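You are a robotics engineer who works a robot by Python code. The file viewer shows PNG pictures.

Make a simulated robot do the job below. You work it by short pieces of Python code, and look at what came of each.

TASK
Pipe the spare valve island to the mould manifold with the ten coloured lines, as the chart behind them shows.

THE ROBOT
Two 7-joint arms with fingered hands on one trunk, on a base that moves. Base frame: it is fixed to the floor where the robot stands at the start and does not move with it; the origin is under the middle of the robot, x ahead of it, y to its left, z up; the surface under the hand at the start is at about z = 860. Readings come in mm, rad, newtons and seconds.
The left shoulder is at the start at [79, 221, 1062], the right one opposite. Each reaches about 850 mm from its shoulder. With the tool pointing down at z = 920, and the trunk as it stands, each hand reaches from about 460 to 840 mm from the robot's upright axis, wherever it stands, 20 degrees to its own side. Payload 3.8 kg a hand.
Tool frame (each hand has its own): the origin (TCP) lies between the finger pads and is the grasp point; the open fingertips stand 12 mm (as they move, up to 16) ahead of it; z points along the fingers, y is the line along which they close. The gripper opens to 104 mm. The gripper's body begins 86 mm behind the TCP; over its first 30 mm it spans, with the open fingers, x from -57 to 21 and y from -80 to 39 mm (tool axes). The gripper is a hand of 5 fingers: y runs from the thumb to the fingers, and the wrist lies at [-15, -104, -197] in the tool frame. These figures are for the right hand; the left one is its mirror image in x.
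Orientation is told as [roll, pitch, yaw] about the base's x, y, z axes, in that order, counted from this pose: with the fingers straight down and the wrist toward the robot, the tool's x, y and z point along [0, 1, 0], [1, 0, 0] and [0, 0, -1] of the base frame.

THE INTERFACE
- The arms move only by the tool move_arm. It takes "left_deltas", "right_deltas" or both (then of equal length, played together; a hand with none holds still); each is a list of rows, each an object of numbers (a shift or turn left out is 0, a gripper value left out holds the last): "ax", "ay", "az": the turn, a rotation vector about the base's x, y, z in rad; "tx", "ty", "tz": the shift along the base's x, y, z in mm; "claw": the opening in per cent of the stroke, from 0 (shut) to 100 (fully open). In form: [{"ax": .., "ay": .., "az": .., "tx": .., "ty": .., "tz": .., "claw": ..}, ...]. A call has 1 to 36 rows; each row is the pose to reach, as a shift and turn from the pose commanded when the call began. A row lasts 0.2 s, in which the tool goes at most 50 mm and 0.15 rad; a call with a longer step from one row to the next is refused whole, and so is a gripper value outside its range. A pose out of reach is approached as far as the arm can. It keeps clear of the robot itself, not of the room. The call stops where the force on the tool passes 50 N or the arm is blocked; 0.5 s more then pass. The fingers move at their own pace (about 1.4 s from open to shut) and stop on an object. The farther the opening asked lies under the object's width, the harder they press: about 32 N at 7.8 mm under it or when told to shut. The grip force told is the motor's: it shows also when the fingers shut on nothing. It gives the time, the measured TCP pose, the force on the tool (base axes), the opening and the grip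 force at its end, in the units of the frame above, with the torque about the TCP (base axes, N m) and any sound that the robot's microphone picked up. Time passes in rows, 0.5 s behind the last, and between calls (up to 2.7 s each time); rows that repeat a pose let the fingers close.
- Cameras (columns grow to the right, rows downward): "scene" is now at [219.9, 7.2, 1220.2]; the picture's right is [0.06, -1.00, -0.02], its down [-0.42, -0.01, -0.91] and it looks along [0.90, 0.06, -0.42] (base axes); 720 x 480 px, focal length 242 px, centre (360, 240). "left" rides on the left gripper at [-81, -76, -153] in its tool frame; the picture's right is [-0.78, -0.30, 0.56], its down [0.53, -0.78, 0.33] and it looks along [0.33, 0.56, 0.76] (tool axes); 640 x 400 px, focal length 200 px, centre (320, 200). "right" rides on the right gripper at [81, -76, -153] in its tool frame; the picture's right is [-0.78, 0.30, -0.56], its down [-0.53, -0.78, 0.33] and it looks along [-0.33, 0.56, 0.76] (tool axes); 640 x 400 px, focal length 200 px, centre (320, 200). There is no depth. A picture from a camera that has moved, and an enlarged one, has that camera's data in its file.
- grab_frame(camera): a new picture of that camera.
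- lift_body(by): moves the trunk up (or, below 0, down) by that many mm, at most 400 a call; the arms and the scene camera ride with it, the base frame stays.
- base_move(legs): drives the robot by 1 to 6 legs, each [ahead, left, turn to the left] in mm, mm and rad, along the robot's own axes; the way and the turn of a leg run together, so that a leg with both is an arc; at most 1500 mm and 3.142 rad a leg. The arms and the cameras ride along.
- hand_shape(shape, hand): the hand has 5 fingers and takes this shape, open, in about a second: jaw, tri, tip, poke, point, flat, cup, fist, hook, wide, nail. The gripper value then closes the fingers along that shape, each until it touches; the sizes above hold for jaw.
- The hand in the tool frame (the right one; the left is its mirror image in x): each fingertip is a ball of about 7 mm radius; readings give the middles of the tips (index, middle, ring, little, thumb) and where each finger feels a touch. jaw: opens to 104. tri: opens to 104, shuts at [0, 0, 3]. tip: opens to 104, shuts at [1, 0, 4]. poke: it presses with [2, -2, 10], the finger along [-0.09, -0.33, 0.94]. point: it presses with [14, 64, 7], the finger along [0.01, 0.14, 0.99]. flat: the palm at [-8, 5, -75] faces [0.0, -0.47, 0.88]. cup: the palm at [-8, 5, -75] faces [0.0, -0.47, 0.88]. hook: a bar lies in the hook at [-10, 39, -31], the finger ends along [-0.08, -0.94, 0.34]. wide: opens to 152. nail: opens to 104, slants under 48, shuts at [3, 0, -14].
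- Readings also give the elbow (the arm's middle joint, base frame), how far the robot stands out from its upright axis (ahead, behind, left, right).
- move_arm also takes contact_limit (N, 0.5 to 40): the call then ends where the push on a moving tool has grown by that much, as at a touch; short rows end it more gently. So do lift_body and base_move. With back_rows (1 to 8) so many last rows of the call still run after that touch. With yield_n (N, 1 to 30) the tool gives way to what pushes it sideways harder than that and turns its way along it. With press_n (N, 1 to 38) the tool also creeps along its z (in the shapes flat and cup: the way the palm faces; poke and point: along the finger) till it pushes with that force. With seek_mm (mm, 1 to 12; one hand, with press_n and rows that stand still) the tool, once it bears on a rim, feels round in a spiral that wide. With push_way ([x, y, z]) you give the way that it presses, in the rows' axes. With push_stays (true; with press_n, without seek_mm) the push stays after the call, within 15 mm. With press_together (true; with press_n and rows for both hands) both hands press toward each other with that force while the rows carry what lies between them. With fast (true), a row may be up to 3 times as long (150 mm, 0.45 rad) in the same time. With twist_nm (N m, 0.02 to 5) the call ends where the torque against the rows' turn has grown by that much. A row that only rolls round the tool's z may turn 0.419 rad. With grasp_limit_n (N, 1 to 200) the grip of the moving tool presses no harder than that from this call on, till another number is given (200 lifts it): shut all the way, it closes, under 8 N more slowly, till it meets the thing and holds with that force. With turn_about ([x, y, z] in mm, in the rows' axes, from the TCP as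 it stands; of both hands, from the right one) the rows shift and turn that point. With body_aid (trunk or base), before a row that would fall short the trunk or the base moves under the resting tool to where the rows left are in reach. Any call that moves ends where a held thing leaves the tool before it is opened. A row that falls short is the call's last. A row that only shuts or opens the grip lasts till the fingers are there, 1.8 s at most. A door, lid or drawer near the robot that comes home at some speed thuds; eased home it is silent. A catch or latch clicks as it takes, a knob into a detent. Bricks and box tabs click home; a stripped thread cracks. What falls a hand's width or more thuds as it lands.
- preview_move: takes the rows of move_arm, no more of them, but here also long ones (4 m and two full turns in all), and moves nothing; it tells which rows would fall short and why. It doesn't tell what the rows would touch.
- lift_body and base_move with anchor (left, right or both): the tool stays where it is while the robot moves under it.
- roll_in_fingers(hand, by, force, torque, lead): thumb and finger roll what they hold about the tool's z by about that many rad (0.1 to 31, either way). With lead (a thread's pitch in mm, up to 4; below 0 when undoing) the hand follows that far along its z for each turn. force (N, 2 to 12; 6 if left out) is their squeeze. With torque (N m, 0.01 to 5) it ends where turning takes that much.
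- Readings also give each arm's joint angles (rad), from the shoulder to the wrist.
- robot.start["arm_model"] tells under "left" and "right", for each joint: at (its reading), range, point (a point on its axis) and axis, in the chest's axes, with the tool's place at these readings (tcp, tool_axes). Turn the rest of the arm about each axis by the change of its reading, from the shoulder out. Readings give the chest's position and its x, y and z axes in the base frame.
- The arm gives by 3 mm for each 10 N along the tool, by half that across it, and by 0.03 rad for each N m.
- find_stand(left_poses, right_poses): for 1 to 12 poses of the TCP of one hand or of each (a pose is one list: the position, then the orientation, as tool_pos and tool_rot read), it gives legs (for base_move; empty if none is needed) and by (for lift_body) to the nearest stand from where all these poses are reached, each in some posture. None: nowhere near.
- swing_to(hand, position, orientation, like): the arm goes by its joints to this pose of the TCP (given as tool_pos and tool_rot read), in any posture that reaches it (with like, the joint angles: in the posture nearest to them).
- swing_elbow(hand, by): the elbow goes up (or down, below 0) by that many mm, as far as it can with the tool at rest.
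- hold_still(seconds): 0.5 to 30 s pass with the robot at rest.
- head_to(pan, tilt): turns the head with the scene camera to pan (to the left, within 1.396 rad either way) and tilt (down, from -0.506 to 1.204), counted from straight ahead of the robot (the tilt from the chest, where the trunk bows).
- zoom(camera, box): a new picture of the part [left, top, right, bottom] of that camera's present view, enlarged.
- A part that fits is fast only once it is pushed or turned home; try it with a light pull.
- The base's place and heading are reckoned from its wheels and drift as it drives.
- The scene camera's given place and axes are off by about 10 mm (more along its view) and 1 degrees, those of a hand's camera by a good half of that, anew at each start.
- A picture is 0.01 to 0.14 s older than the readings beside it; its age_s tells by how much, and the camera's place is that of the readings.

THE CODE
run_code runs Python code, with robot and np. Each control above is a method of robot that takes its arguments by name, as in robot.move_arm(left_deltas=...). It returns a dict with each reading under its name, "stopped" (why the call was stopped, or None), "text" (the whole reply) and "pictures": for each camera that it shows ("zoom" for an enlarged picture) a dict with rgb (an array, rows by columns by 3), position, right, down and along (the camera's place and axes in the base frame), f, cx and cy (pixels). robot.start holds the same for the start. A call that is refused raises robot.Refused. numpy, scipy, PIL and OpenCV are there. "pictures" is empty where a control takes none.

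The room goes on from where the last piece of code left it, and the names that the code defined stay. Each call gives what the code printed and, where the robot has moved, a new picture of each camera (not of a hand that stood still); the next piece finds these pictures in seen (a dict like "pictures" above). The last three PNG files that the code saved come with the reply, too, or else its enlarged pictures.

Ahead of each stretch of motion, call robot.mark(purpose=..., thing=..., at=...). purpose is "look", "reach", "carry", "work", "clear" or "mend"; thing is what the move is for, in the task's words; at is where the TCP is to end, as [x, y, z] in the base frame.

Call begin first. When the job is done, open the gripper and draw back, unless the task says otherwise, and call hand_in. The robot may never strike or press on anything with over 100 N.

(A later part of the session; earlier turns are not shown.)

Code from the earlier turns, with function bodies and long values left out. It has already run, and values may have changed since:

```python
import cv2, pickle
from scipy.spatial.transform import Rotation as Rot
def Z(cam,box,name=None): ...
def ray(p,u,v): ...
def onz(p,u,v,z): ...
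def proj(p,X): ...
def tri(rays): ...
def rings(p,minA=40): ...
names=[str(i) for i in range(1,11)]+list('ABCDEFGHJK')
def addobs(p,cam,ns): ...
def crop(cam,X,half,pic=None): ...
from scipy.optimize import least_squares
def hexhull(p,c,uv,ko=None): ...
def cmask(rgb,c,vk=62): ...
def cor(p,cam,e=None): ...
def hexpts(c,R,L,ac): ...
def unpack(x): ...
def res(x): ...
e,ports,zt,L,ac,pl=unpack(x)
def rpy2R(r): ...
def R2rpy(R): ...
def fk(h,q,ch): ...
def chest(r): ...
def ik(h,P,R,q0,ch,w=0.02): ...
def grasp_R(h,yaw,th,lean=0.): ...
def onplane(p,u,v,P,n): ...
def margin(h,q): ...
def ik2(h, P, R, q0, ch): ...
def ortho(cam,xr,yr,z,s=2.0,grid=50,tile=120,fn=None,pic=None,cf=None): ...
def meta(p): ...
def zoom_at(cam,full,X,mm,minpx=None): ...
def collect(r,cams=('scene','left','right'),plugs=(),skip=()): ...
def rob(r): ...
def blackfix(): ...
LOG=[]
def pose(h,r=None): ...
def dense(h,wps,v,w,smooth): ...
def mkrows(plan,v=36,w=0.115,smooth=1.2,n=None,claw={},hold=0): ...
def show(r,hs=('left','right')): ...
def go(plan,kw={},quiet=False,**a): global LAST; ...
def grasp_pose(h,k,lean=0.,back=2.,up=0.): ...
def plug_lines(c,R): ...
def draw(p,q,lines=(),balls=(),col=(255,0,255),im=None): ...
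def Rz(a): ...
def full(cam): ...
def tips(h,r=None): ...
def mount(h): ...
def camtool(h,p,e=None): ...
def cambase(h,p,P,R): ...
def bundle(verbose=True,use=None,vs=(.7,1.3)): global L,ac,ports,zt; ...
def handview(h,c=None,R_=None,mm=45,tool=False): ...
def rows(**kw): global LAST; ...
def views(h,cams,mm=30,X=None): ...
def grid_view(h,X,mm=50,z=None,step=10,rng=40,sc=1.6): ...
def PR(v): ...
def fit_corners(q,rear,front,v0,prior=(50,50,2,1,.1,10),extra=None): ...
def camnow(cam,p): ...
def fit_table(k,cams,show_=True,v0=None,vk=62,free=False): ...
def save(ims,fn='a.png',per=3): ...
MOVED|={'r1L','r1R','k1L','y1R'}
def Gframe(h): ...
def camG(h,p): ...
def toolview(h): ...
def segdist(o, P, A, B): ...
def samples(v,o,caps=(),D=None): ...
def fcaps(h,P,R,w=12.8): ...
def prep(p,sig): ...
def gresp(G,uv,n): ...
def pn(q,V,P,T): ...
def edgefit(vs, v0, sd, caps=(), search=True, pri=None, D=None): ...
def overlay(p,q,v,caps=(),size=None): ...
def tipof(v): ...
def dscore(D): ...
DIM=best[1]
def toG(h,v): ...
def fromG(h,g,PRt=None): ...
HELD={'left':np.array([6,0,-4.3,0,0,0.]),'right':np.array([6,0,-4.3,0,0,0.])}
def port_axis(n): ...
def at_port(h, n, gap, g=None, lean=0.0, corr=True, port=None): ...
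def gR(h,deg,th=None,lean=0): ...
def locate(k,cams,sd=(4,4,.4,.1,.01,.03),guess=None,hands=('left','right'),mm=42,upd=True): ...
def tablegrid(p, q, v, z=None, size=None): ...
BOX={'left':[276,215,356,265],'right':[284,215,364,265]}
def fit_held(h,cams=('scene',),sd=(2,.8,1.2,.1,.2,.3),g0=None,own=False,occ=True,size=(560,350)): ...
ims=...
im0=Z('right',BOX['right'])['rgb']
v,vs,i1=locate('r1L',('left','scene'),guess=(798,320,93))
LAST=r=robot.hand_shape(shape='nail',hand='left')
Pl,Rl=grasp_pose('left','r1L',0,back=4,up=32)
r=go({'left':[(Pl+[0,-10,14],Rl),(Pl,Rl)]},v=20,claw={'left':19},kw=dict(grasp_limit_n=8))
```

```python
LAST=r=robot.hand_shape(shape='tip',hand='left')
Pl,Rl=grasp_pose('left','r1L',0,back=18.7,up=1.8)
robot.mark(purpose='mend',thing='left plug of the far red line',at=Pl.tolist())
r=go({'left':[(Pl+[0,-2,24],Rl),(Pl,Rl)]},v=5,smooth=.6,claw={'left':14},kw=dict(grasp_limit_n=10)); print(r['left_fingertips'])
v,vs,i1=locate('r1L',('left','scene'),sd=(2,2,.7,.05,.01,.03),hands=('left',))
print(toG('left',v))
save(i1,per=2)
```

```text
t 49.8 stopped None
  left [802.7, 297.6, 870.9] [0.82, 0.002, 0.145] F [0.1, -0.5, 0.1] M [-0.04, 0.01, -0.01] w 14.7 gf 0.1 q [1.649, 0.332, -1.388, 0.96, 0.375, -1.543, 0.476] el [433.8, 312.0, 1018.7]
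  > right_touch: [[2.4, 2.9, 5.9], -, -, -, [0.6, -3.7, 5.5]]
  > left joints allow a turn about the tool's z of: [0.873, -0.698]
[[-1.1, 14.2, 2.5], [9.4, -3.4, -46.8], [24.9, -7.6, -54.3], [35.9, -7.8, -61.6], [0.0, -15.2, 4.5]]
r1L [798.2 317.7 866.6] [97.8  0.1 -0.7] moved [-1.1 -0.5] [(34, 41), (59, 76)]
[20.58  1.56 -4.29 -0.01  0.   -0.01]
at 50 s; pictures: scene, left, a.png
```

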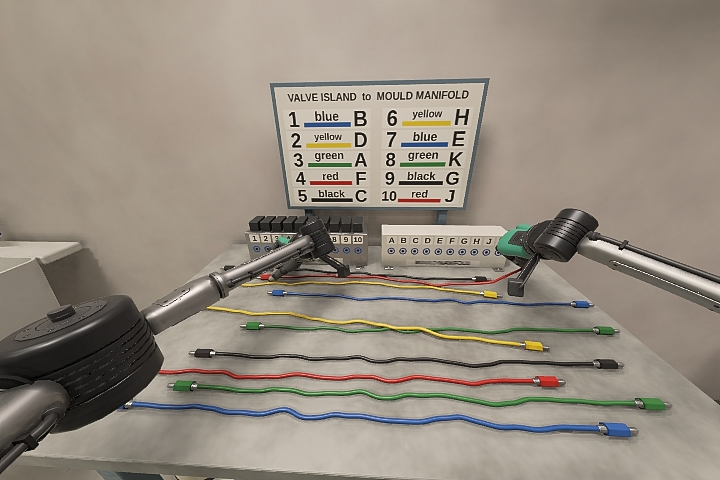

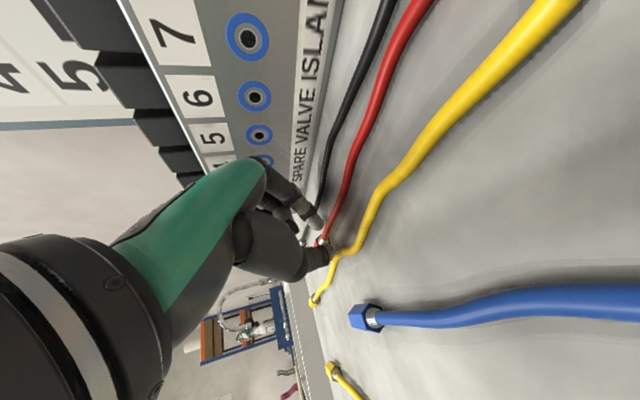

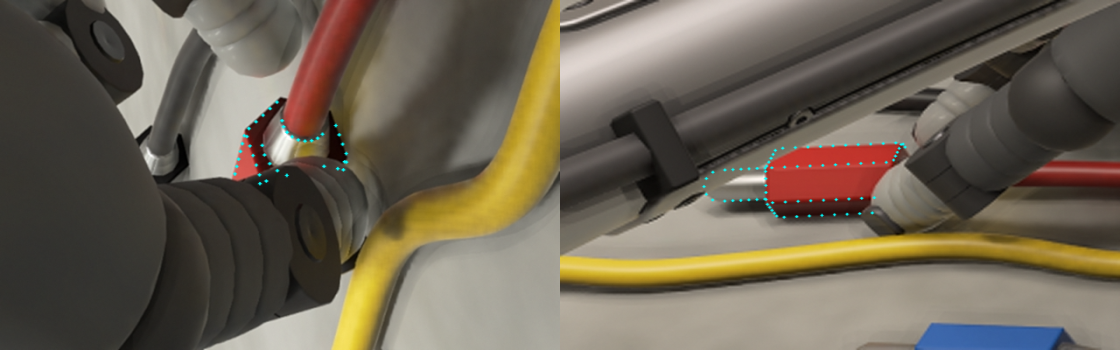

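```python
r=rows(left_deltas=[dict(tx=-1.3,ty=-.4),dict(tx=-1.3,ty=-.4),dict(tx=-1.3,ty=-.4),dict(tx=-1.3,ty=-.4,claw=0),dict(tx=-1.3,ty=-.4)],press_n=1.2,push_way=[0,0,-1],grasp_limit_n=10); show(r,('left',)); print(r['left_fingertips'])
v,g,im=fit_held('left',g0=[21,0,-4,0,0,0]); save(im,per=2)
```

```text
t 51.5 stopped None
  left [801.3, 295.6, 871.7] [0.82, 0.002, 0.145] F [-0.2, -0.4, 1.6] M [0.03, -0.04, 0.03] w 0.0 gf 6.1 q [1.648, 0.337, -1.388, 0.974, 0.374, -1.55, 0.48] el [435.8, 315.0, 1021.1]
  > left_mean force: [0.39, -0.31, 1.43]
  > left_touch: [[-1.4, 5.0, 7.9], -, -, -, [-0.4, -2.9, 4.6]]
  > right_mean force: [0.25, -0.01, -0.17]
  > right_touch: [[2.0, 3.4, 6.0], -, -, -, [1.1, -3.5, 5.6]]
  > left joints allow a turn about the tool's z of: [1.047, -0.698]
[[-1.7, 8.9, 5.1], [9.4, -4.0, -49.7], [24.6, -6.9, -58.1], [35.8, -7.8, -65.0], [0.4, -7.5, 4.4]]
left G ferrule [ 5.1 -0.  -4.3] [ 0.3 -2.2  1.6] [(61, 94)] tip [793.7 346.4 869.2] +- [0.9 0.4 0.6] axis [98.6 -2.2]
at 52 s; pictures: scene, left, a.png
```

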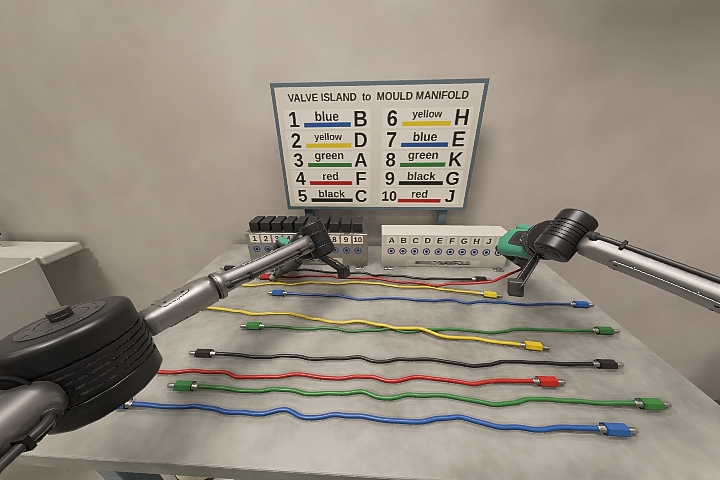

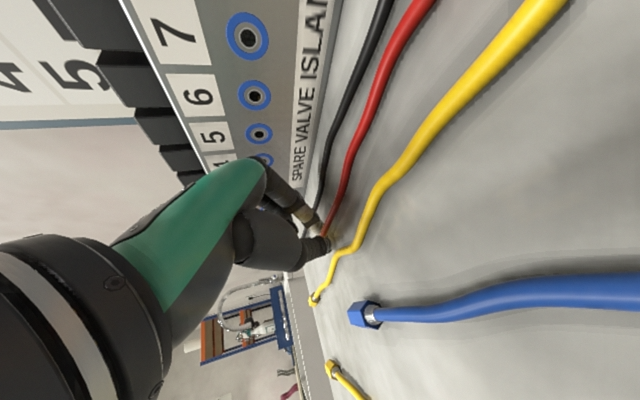

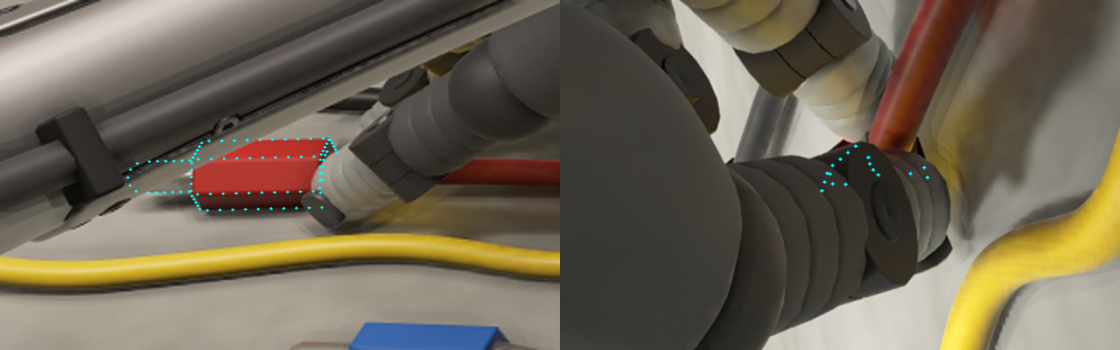

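```python
HELD['left']=g
pl0,_=pose('left')
robot.mark(purpose='carry',thing='far red line',at=(pl0+[-6,-4,45]).tolist())
r=go({'left':[(pl0+[-1,0,20],None),(pl0+[-8,-6,48],gR('left',90))]},v=10)
print(r['left_fingertips'])
v,g,im=fit_held('left'); HELD['left']=g; save(im,per=2)
```

```text
t 53.3 stopped None
  left [792.5, 289.8, 918.3] [0.821, 0.0, 0.003] F [0.2, 0.3, 0.2] M [-0.01, 0.03, 0.02] w 0.0 gf 4.2 q [1.686, 0.457, -1.344, 1.201, 0.407, -1.569, 0.374] el [423.0, 349.0, 1034.3]
  > left_touch: [[-0.5, 3.5, 7.4], -, -, -, [-1.1, -3.4, 7.0]]
  > right_touch: [[2.1, 3.5, 6.1], -, -, -, [0.5, -3.9, 7.0]]
  > left joints allow a turn about the tool's z of: [1.222, -1.222]
[[-1.7, 8.9, 5.1], [9.9, -2.6, -57.8], [25.1, -5.1, -64.3], [36.1, -6.0, -68.8], [-1.2, -10.0, 5.2]]
left G ferrule [ 5.1  0.1 -5.2] [-1.3 -3.5  0.7] [(57, 68)] tip [793.3 341.1 916. ] +- [1.3 0.5 0.8] axis [88.9 -3.5]
at 53 s; pictures: scene, left, a.png
```

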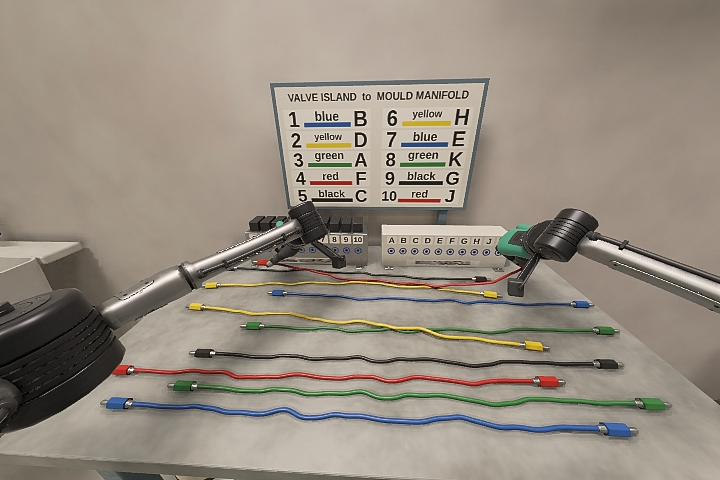

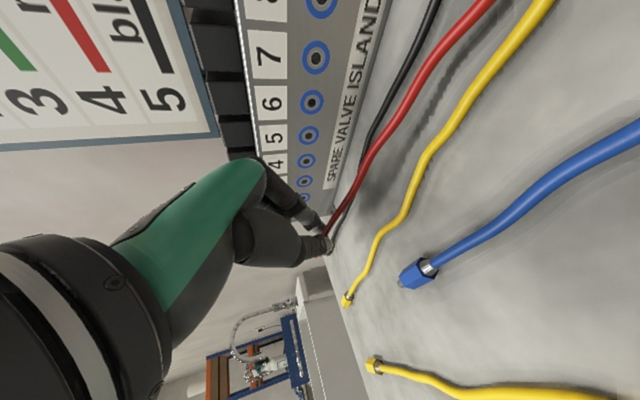

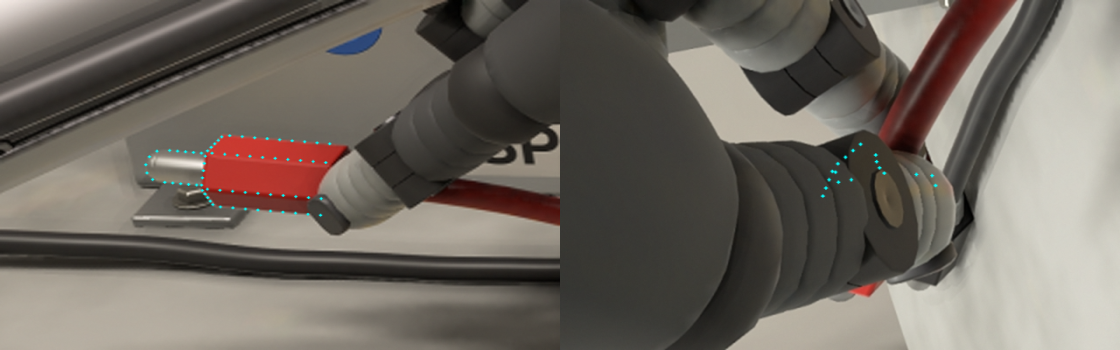

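```python
robot.mark(purpose='carry',thing='far red line to ports 10 and J',at=[770,215,950])
r=go({'left':[([785,278,932],gR('left',64,50)),([772,250,944],gR('left',46,53)),([765,215,950],gR('left',30,55))],
      'right':[([786,-310,936],gR('right',-52,50)),([776,-302,945],gR('right',-42,53)),([768,-292,950],gR('right',-30,55))]},v=14,w=0.07,smooth=2)
print(r['left_fingertips'],r['right_fingertips'])
save([Z(h,[270,200,370,300])['rgb'] for h in ('left','right')],per=2)
```

```text
t 57.1 stopped None
  left [765.9, 215.0, 950.2] [0.957, -0.004, -1.052] F [0.5, 0.0, -0.6] M [-0.02, 0.01, 0.02] w 0.0 gf 4.5 q [1.653, 0.92, -1.337, 1.808, 0.721, -0.866, -0.265] el [353.5, 459.7, 1038.9]
  right [768.2, -292.0, 949.6] [-0.958, -0.002, 1.05] F [0.9, -1.3, 0.3] M [0.01, 0.0, -0.03] w 0.0 gf 3.3 q [1.651, 1.173, -1.335, 1.737, 1.026, -0.653, -0.609] el [289.8, -452.8, 1047.5]
  > left_touch: [[-0.8, 3.9, 7.1], -, -, -, [-0.8, -2.6, 6.7]]
  > right_touch: [[2.1, 2.6, 7.2], -, -, -, [1.6, -4.5, 6.9]]
  > left joints allow a turn about the tool's z of: [3.142, -4.014]
  > right joints allow a turn about the tool's z of: [4.363, -3.142]
[[-1.7, 8.9, 5.1], [9.9, -2.6, -57.8], [25.1, -5.1, -64.3], [36.1, -6.0, -68.8], [-1.2, -10.0, 5.2]] [[1.9, 8.1, 4.6], [-9.3, -3.0, -53.5], [-24.9, -6.2, -61.8], [-37.2, -7.1, -66.4], [0.8, -10.4, 4.7]]
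at 57 s; pictures: scene, right, left, a.png
```

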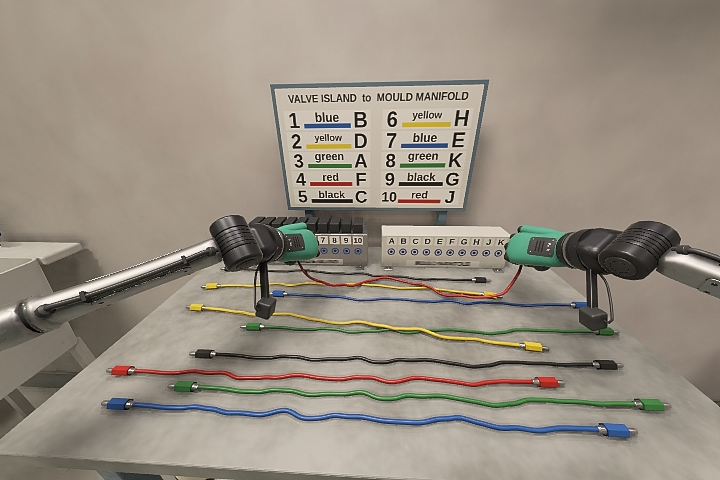

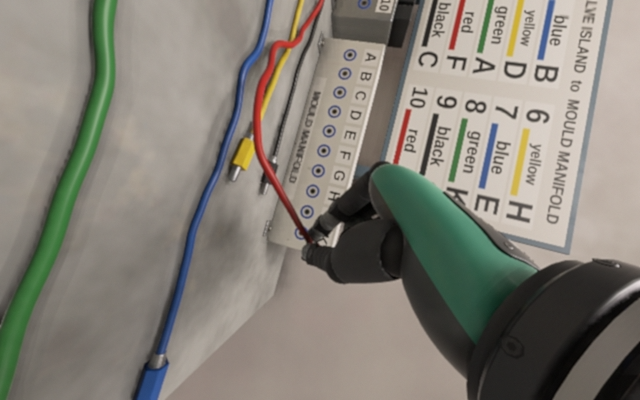

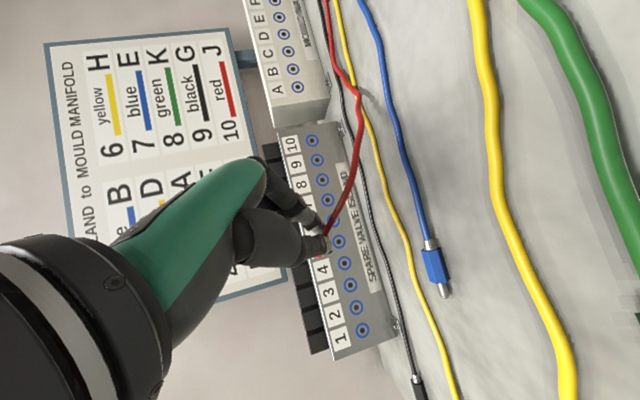

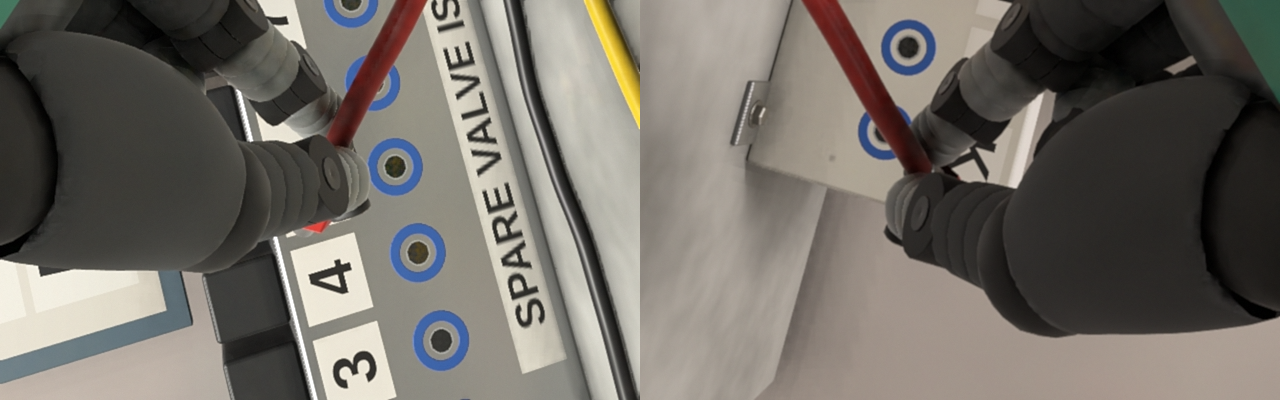

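```python
Pl,Rl=at_port('left','10',14); Pr,Rr=at_port('right','J',14); print(Pl,Pr)
robot.mark(purpose='carry',thing='far red line to ports 10 and J',at=Pr.tolist())
r=go({'left':[([722,205,1010],gR('left',25,64)),([675,165,1030],gR('left',15,68)),([682,105,990],gR('left',5,63)),([742,83,938],gR('left',0,52)),(Pl,Rl)],
      'right':[([724,-290,1010],gR('right',-25,64)),([675,-287,1030],gR('right',-15,68)),([682,-282,990],gR('right',-5,63)),([744,-275,938],gR('right',0,52)),(Pr,Rr)]},v=19,w=0.08,smooth=2.5)
print(r['left_fingertips'],r['right_fingertips'])
ims=[]
for h,o in (('left','right'),('right','left')):
    P,R=pose(h); X=P+R@Gframe(h)@[28,0,-4]
    ims+=[views(h,(c,),45,X) for c in ('scene',o,h)]
save([cv2.resize(i,(512,320),interpolation=cv2.INTER_AREA) for i in ims],per=3)
```

```text
[811.5   79.69 915.87] [ 815.76 -267.54  915.64]
t 62.1 stopped None
  left [810.2, 80.2, 914.5] [0.767, 0.003, -1.537] F [0.4, 0.0, -0.5] M [-0.03, -0.02, -0.01] w 0.0 gf 4.6 q [1.723, 0.541, -1.396, 1.271, 1.552, -0.714, -1.129] el [416.0, 372.1, 1041.8]
  right [815.9, -267.7, 914.8] [-0.775, 0.001, 1.572] F [0.5, -1.2, 0.0] M [0.03, -0.04, -0.01] w 0.0 gf 3.3 q [1.695, 0.869, -1.33, 1.058, 2.101, -0.925, -1.876] el [362.7, -402.1, 1041.6]
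  > left_touch: [[-1.2, 4.9, 6.9], -, -, -, [-1.5, -2.8, 6.5]]
  > right_touch: [[1.9, 2.7, 7.2], -, -, -, [1.3, -3.5, 6.9]]
  > left joints allow a turn about the tool's z of: [1.222, -3.665]
  > right joints allow a turn about the tool's z of: [0.698, -1.745]
[[-0.6, 9.5, 6.4], [9.1, -2.1, -57.5], [24.6, -4.2, -65.2], [36.4, -4.8, -70.1], [1.1, -8.1, 4.3]] [[1.9, 8.1, 4.6], [-9.3, -3.0, -53.5], [-24.9, -6.2, -61.8], [-37.2, -7.1, -66.4], [-0.4, -9.5, 4.3]]
at 62 s; pictures: scene, right, left, a.png
```

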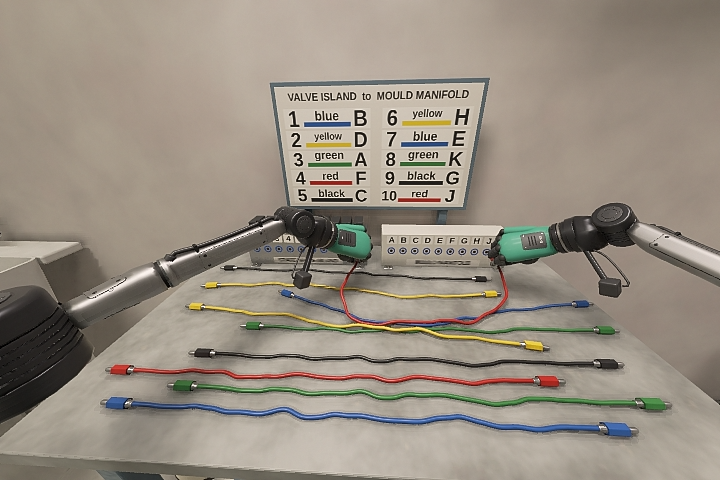

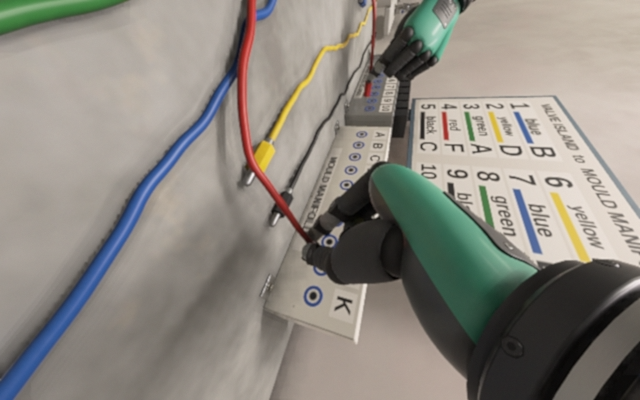

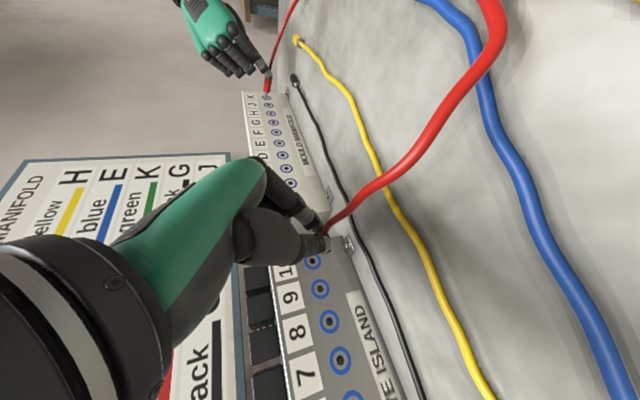

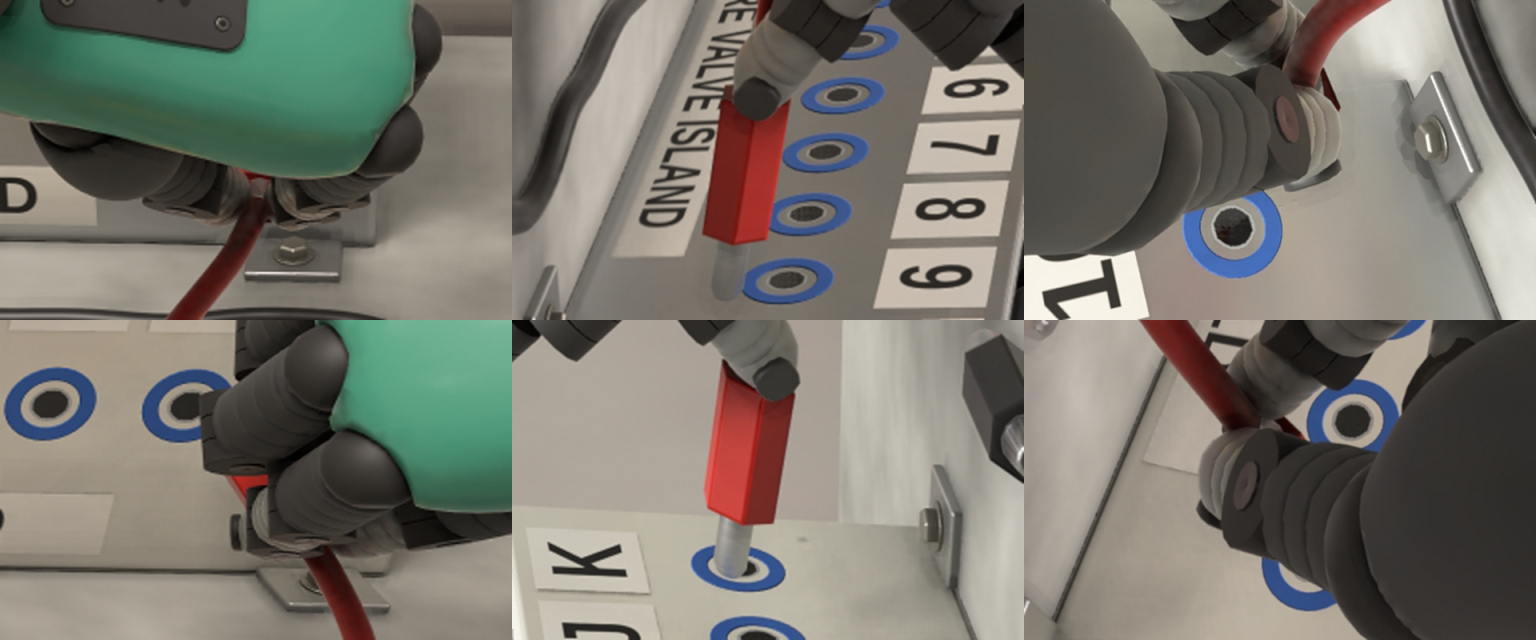

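```python
MOVED|={'b1L','b1R'}
collect(r,cams=('left','right','scene'))
bundle()
ims=[]
for h,o,n in (('left','right','10'),('right','left','J')):
    v,g,im=fit_held(h,cams=(o,'scene'),own=True,sd=(2,.8,1.2,.15,.2,.5),size=(512,320)); HELD[h]=g; ims+=im; print('  port-tip',(ports[n]-tipof(v)).round(1))
save(ims,per=3)
```

```text
4 left 7 8 9 C D E F G H J
4 right 6 7 8 9 10 A B C D K
4 scene 2 3 4 A B C D E F G H
[[-1.75 -0.35 -9.15 -6.52  2.33 -4.39]
 [-0.53  3.52  2.47 10.27  1.89 -8.11]
 [ 4.16 -0.99  7.36  7.89  0.79 -1.43]] 
 [[0.74 0.7  0.61 1.05 1.22 0.86]
 [0.34 0.37 0.43 1.14 0.78 0.76]
 [0.33 0.35 0.4  1.02 0.67 0.74]]
[ 910.38   32.    867.22   25.13   15.17  875.16  224.45    0.01  878.96 -155.55    0.01    0.56   -0.25   -0.42] 
 [0.39 0.02 0.43 0.14 0.11 0.43 0.33 0.   0.38 0.32 0.   0.48 0.6  0.72] rms 0.35
(2, 'right') [-0.24 -0.41  0.79  0.26 -0.69  0.62]
(3, 'left') [-0.11  0.33  0.19 -0.2  -0.36  0.13]
(3, 'right') [ 0.07  0.45 -0.2  -0.27  0.52 -0.58]
(4, 'left') [ 0.25  0.69 -0.01 -0.48  0.17 -0.07]
(4, 'right') [ 0.33 -0.38 -0.55  0.68  0.53 -0.  ]
(4, 'scene') [ 0.11 -0.   -0.11 -0.    0.28  0.05]
tips [ 0.29 -0.45 -0.18  0.32 -0.22 -0.81 -0.17  0.31]
left G ferrule [ 9.  -1.3 -7.3] [ 1.3  5.8 -6.8] [(71, 102), (3, 9), (6, 21)] tip [864.5  81.8 899.6] +- [0.2 0.7 0.1] axis [3.3 8.9]
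  port-tip [12.1 -1.4 10.8]
right G ferrule [ 4.4 -0.4 -6.1] [ -0.4 -12.    3.1] [(67, 82), (1, 5), (15, 26)] tip [ 865.7 -268.3  916.1] +- [0.1 0.5 0.1] axis [-0.3 -9.4]
  port-tip [14.4  0.8 -5.7]
at 62 s; pictures: a.png
```

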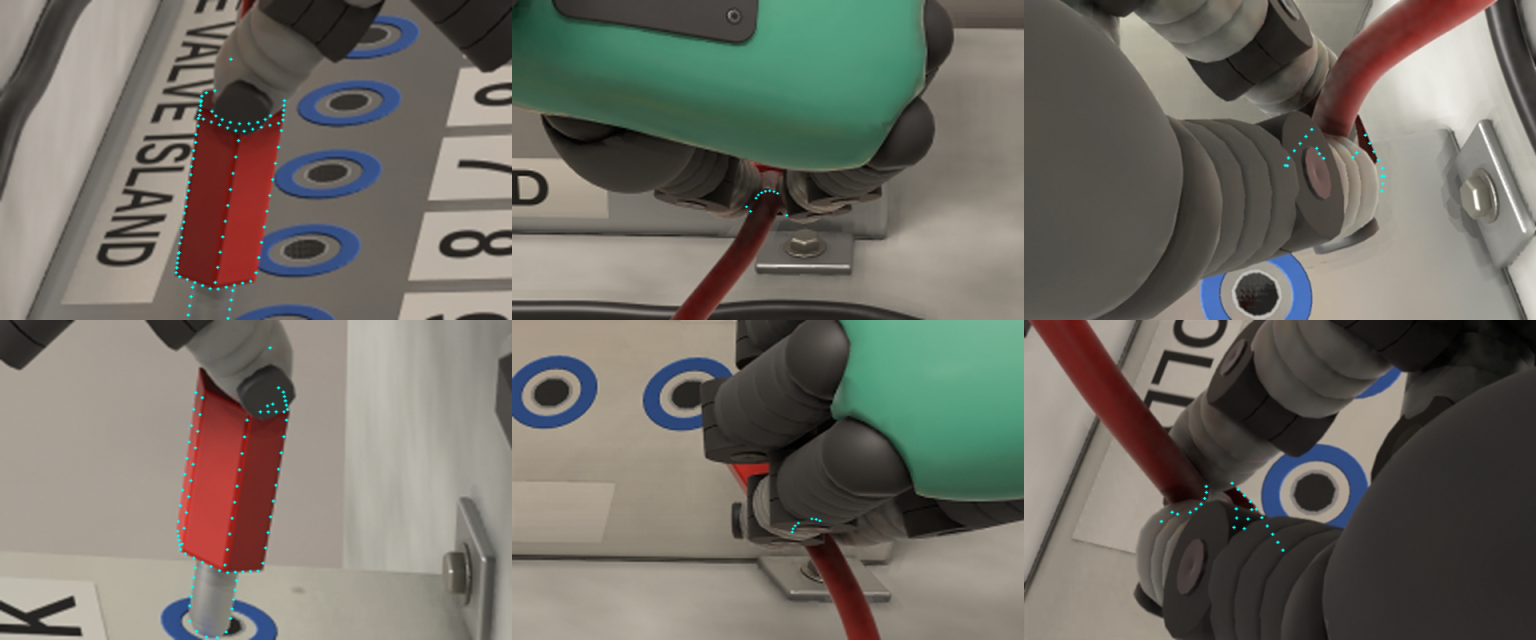

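```python
PLUGGED=set()
def register(cam,near,verbose=False):
    # camera pose now, corrected by the free port rings it sees
    f0=full(cam); q0=camnow(cam,f0); R0_=np.stack([q0['right'],q0['down'],q0['along']],1); dat=[]; t=np.linspace(0,6.28,24)
    for n in sorted(names,key=lambda n:np.linalg.norm(ports[n]-near)):
        if n in PLUGGED or len(dat)>=7: continue
        p=zoom_at(cam,f0,ports[n],40)
        if p is None: continue
        q={**p,**{k:q0[k] for k in ('position','right','down','along')}}; uv=proj(q,ports[n])
        e0=cv2.fitEllipse(proj(q,ports[n]+9.6*np.stack([0*t,np.cos(t),np.sin(t)],1)).astype(np.float32)); sc=max(e0[1])/19.2
        rs=[x for x in rings(p) if np.hypot(x[0]-e0[0][0],x[1]-e0[0][1])<3.5*sc and 0.92<x[3]/max(e0[1])<1.08 and 0.86<x[2]/min(e0[1])<1.14]
        if rs: dat.append((n,(np.array(rs[0][:2])-(np.array(e0[0])-uv)-[p['cx'],p['cy']])/p['f']))
    X=np.array([ports[n] for n,_ in dat]); U=np.array([u for _,u in dat]); sd=np.array([.7]*3+[.0012]*3)
    def f(e):
        d=(X-q0['position']-e[:3])@(cv2.Rodrigues(e[3:])[0]@R0_); return np.r_[rob((d[:,:2]/d[:,2:]-U)*240/.12).ravel(),e/sd]
    e=least_squares(f,np.zeros(6),x_scale=sd).x if dat else np.zeros(6)
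    R=cv2.Rodrigues(e[3:])[0]@R0_
    if verbose: print('  reg',cam,[n for n,_ in dat],(e/sd*[.7,.7,.7,1.2,1.2,1.2]).round(1))
    return f0,dict(position=q0['position']+e[:3],right=R[:,0],down=R[:,1],along=R[:,2])
def tool_from_cam(h,c):
    m=camtool(h,dict(position=np.zeros(3),right=np.eye(3)[0],down=np.eye(3)[1],along=np.eye(3)[2]))
    R=np.stack([c['right'],c['down'],c['along']],1)@np.stack([m['right'],m['down'],m['along']],1).T
    return c['position']-R@m['position'],R
OTHER={'left':'right','right':'left'}; TOOL={}
def measure(h,n,cams=None,sd=(2.5,.7,1.5,.12,.2,.6),size=(512,320),verbose=False,g0=None):
    fo,co=register(h,ports[n],verbose); P,R=tool_from_cam(h,co); TOOL[h]=(P,R); G=R@Gframe(h)
    v0=fromG(h,HELD[h] if g0 is None else np.array(g0,float),(P,R)); vs=[]
    for c in (cams or (OTHER[h],)):
        f0,cc=register(c,ports[n],verbose); p=zoom_at(c,f0,v0[:3]+PR(v0)[:,0]*2,46,minpx=16)
        if p is not None: vs.append(({**p},{**p,**cc}))
    p=Z(h,BOX[h]); vs.append((p,{**p,**co}))
    caps=fcaps(h,P,R,w=9.3); sd=np.array(sd); arm=21.5; f0=v0[:3]-PR(v0)[:,0]*arm; f0=f0-G[:,1]*((f0-P)@G[:,1])
    def pri(V):
        Rs=Rot.from_euler('ZYX',V[:,3:6]).as_matrix(); return np.hstack([(V[:,:3]-arm*Rs[:,:,0]-f0)@G,V[:,3:]-v0[3:]])/sd
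    v,cov,nn=edgefit(vs[:-1],v0,[2.5,2,3,*sd[3:]],caps,pri=pri)
    g=np.r_[G.T@(v[:3]-P),Rot.from_matrix(G.T@PR(v)).as_euler('ZYX')]; g[5]=(g[5]+np.pi/6)%(np.pi/3)-np.pi/6
    J=np.array([(tipof(v+np.eye(6)[i]*1e-3)-tipof(v))/1e-3 for i in range(6)]).T
    print(h,n,'pinch',(g[:3]-arm*PR(g)[:,0]).round(1),np.degrees(g[3:]).round(1),nn,'port-tip',(ports[n]-tipof(v)).round(1),'+-',np.sqrt(np.diag(J@cov@J.T)).round(1),'axis',np.degrees(v[3:5]).round(1),'tool-read',(P-pose(h)[0]).round(1))
    HELD[h]=g; ims=[overlay(p,q,v,caps,size) for p,q in vs[:-1]]
    p,q=vs[-1]; ims.append(cv2.resize(draw(p,q,plug_lines(v[:3],PR(v))[:-1]+[ports[n]+3.8*np.stack([np.zeros(25),np.cos(np.linspace(0,6.283,25)),np.sin(np.linspace(0,6.283,25))],1)]),size,interpolation=cv2.INTER_AREA))
    return v,ims
L,ac=DIM['L'],DIM['ac']
def at_port(h,n,gap,g=None,lean=0.,corr=1.,ycorr=1.):
    g=HELD[h] if g is None else g; a=port_axis(n); port=ports[n]
    dy,dp=np.clip(g[3]*ycorr,-.25,.25),np.clip(g[4]*corr,-.26,.24)
    G=Rot.from_euler('ZYX',[a,0,np.radians(lean)*(1 if h=='right' else -1)]).as_matrix()@Rot.from_euler('ZYX',[dy,dp,0]).as_matrix().T
    return port-gap*np.array([np.cos(a),np.sin(a),0])-G@tipof(g),G@Gframe(h).T
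def asread(h,P,R):
    # a pose measured against the ports, expressed in the arm's present readings
    Pm,Rm=TOOL[h]; Pr_,Rr_=pose(h); return P-Pm+Pr_,R@Rm.T@Rr_
for h,n in (('left','10'),('right','J')): measure(h,n,verbose=True)
T={h:asread(h,*at_port(h,n,4)) for h,n in (('left','10'),('right','J'))}
robot.mark(purpose='carry',thing='far red line to ports 10 and J',at=T['right'][0].tolist())
r=go({h:[T[h]] for h in T},v=6,w=0.06)
ims=[]
for h,n in (('left','10'),('right','J')): ims+=measure(h,n)[1]
save(ims,per=2)
```

```text
reg left ['E', 'F', 'G', 'H', 'J'] [ 0.1  0.4  0.1 -0.4 -0.1  0. ]
  reg right ['10', '9', '8', 'A', '7', 'B', '6'] [-0.3  0.3  0.8  0.9 -0.5  0.7]
left 10 pinch [ 6.4 -0.2 -6.6] [ 2.4  5.9 -7. ] [(74, 101)] port-tip [11.9 -4.1  9.7] +- [0.3 0.8 0.2] axis [4.4 8.9] tool-read [0.1 0.6 0.7]
  reg right ['K', 'D', 'C', 'B', 'A', '10', '9'] [-0.5  0.1  0.7  1.3 -0.4  0.4]
  reg left ['J', 'H', 'G', 'F', 'E', 'D'] [ 0.1  0.5  0.  -0.6 -0.   0. ]
right J pinch [ 1.7  0.2 -7.3] [  2.8 -12.7   3. ] [(67, 87)] port-tip [14.9 -2.  -6.3] +- [0.4 0.9 0.2] axis [  2.8 -10.1] tool-read [-0.4 -0.4  0.6]
t 64.4 stopped None
  left [816.2, 81.2, 918.3] [0.917, 0.006, -1.605] F [-0.3, 0.1, -0.9] M [0.02, -0.02, -0.03] w 0.0 gf 4.4 q [1.663, 0.586, -1.374, 1.328, 1.527, -0.592, -1.267] el [406.4, 384.7, 1028.8]
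  right [826.4, -268.3, 916.8] [-0.605, 0.016, 1.53] F [0.0, 1.0, -1.0] M [0.01, 0.04, 0.03] w 0.0 gf 2.9 q [1.796, 0.682, -1.403, 0.752, 2.096, -1.108, -1.81] el [395.5, -357.4, 1064.8]
  > left_touch: [[-1.2, 5.2, 6.2], -, -, -, [-0.8, -2.2, 7.4]]
  > right_touch: [[1.5, 3.0, 7.1], -, -, -, [0.8, -4.7, 6.2]]
  > left joints allow a turn about the tool's z of: [2.443, -2.269]
  > right joints allow a turn about the tool's z of: [0.698, -0.175]
left 10 pinch [ 4.9 -0.3 -7.1] [-5.5  4.5 -6.6] [(86, 105)] port-tip [ 6.8  6.1 -1.7] +- [0.3 0.8 0.2] axis [-7.5 -1. ] tool-read [-0.6  0.  -0.5]
right J pinch [ 2.5  0.2 -6.8] [ -0.7 -13.3   4.9] [(72, 87)] port-tip [ 2.4  3.6 -0.8] +- [0.4 1.  0.1] axis [-3. -1.] tool-read [ 1.2 -0.3  0.7]
at 64 s; pictures: scene, right, left, a.png
```

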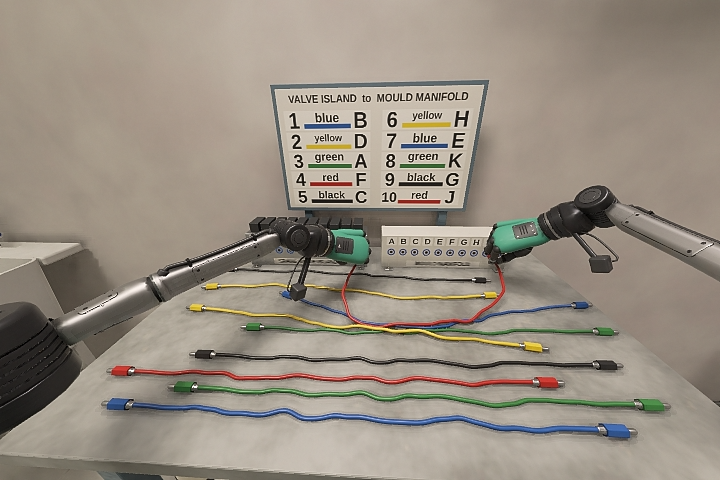

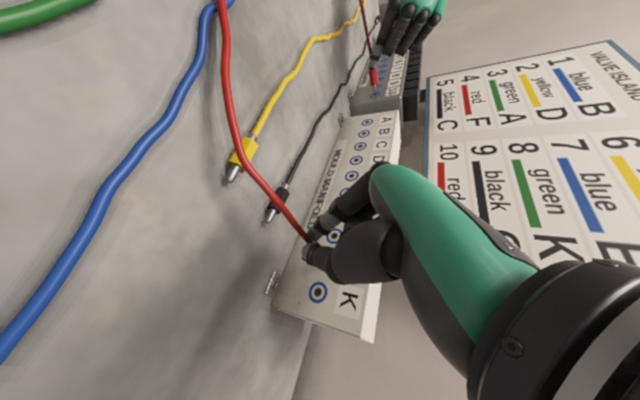

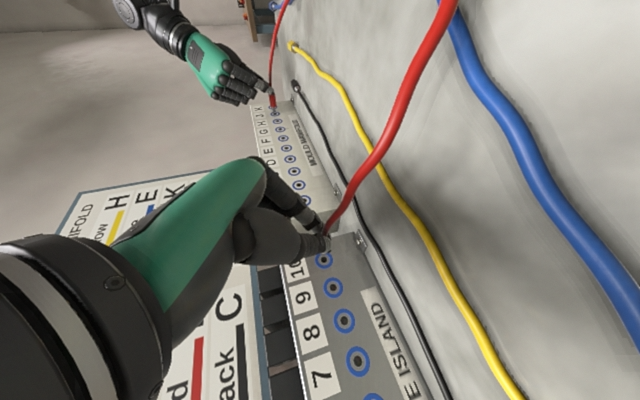

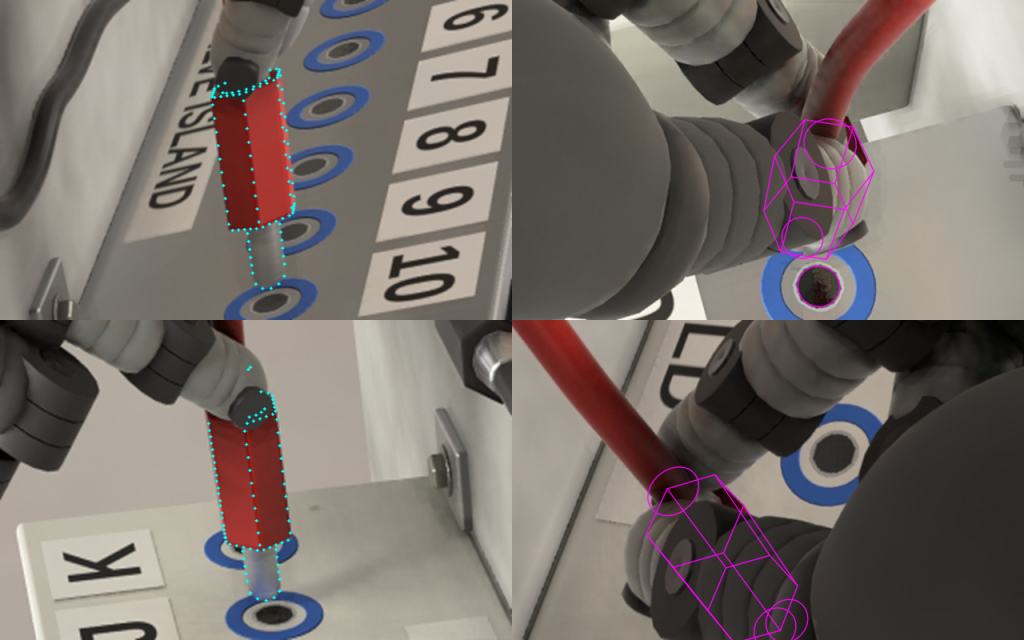

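```python
SV={}
ims=[]
for h,n in (('left','10'),('right','J')):
    v=fromG(h,HELD[h],TOOL[h]); f0,cc=register(OTHER[h],ports[n]); p=zoom_at(OTHER[h],f0,v[:3]+PR(v)[:,0]*4,38,minpx=10); SV[h]=(p,{**p,**cc},v)
    c=int(proj(SV[h][1],v[:3])[0]); ims.append(cv2.resize(p['rgb'][:,c-130:c+130],None,fx=2,fy=2,interpolation=cv2.INTER_CUBIC))
    print(p['f'],np.linalg.norm(v[:3]-cc['position']))
save(ims,'a.png',per=2)
save([Z('left',[296,225,344,265])['rgb'],Z('right',[296,222,344,262])['rgb'],views('left',('scene',),22),views('right',('scene',),22)],'b.png',per=2)
```

```text
2638.6 449.80571404570475
3112.1 478.3663814898554
at 64 s; pictures: a.png, b.png
```

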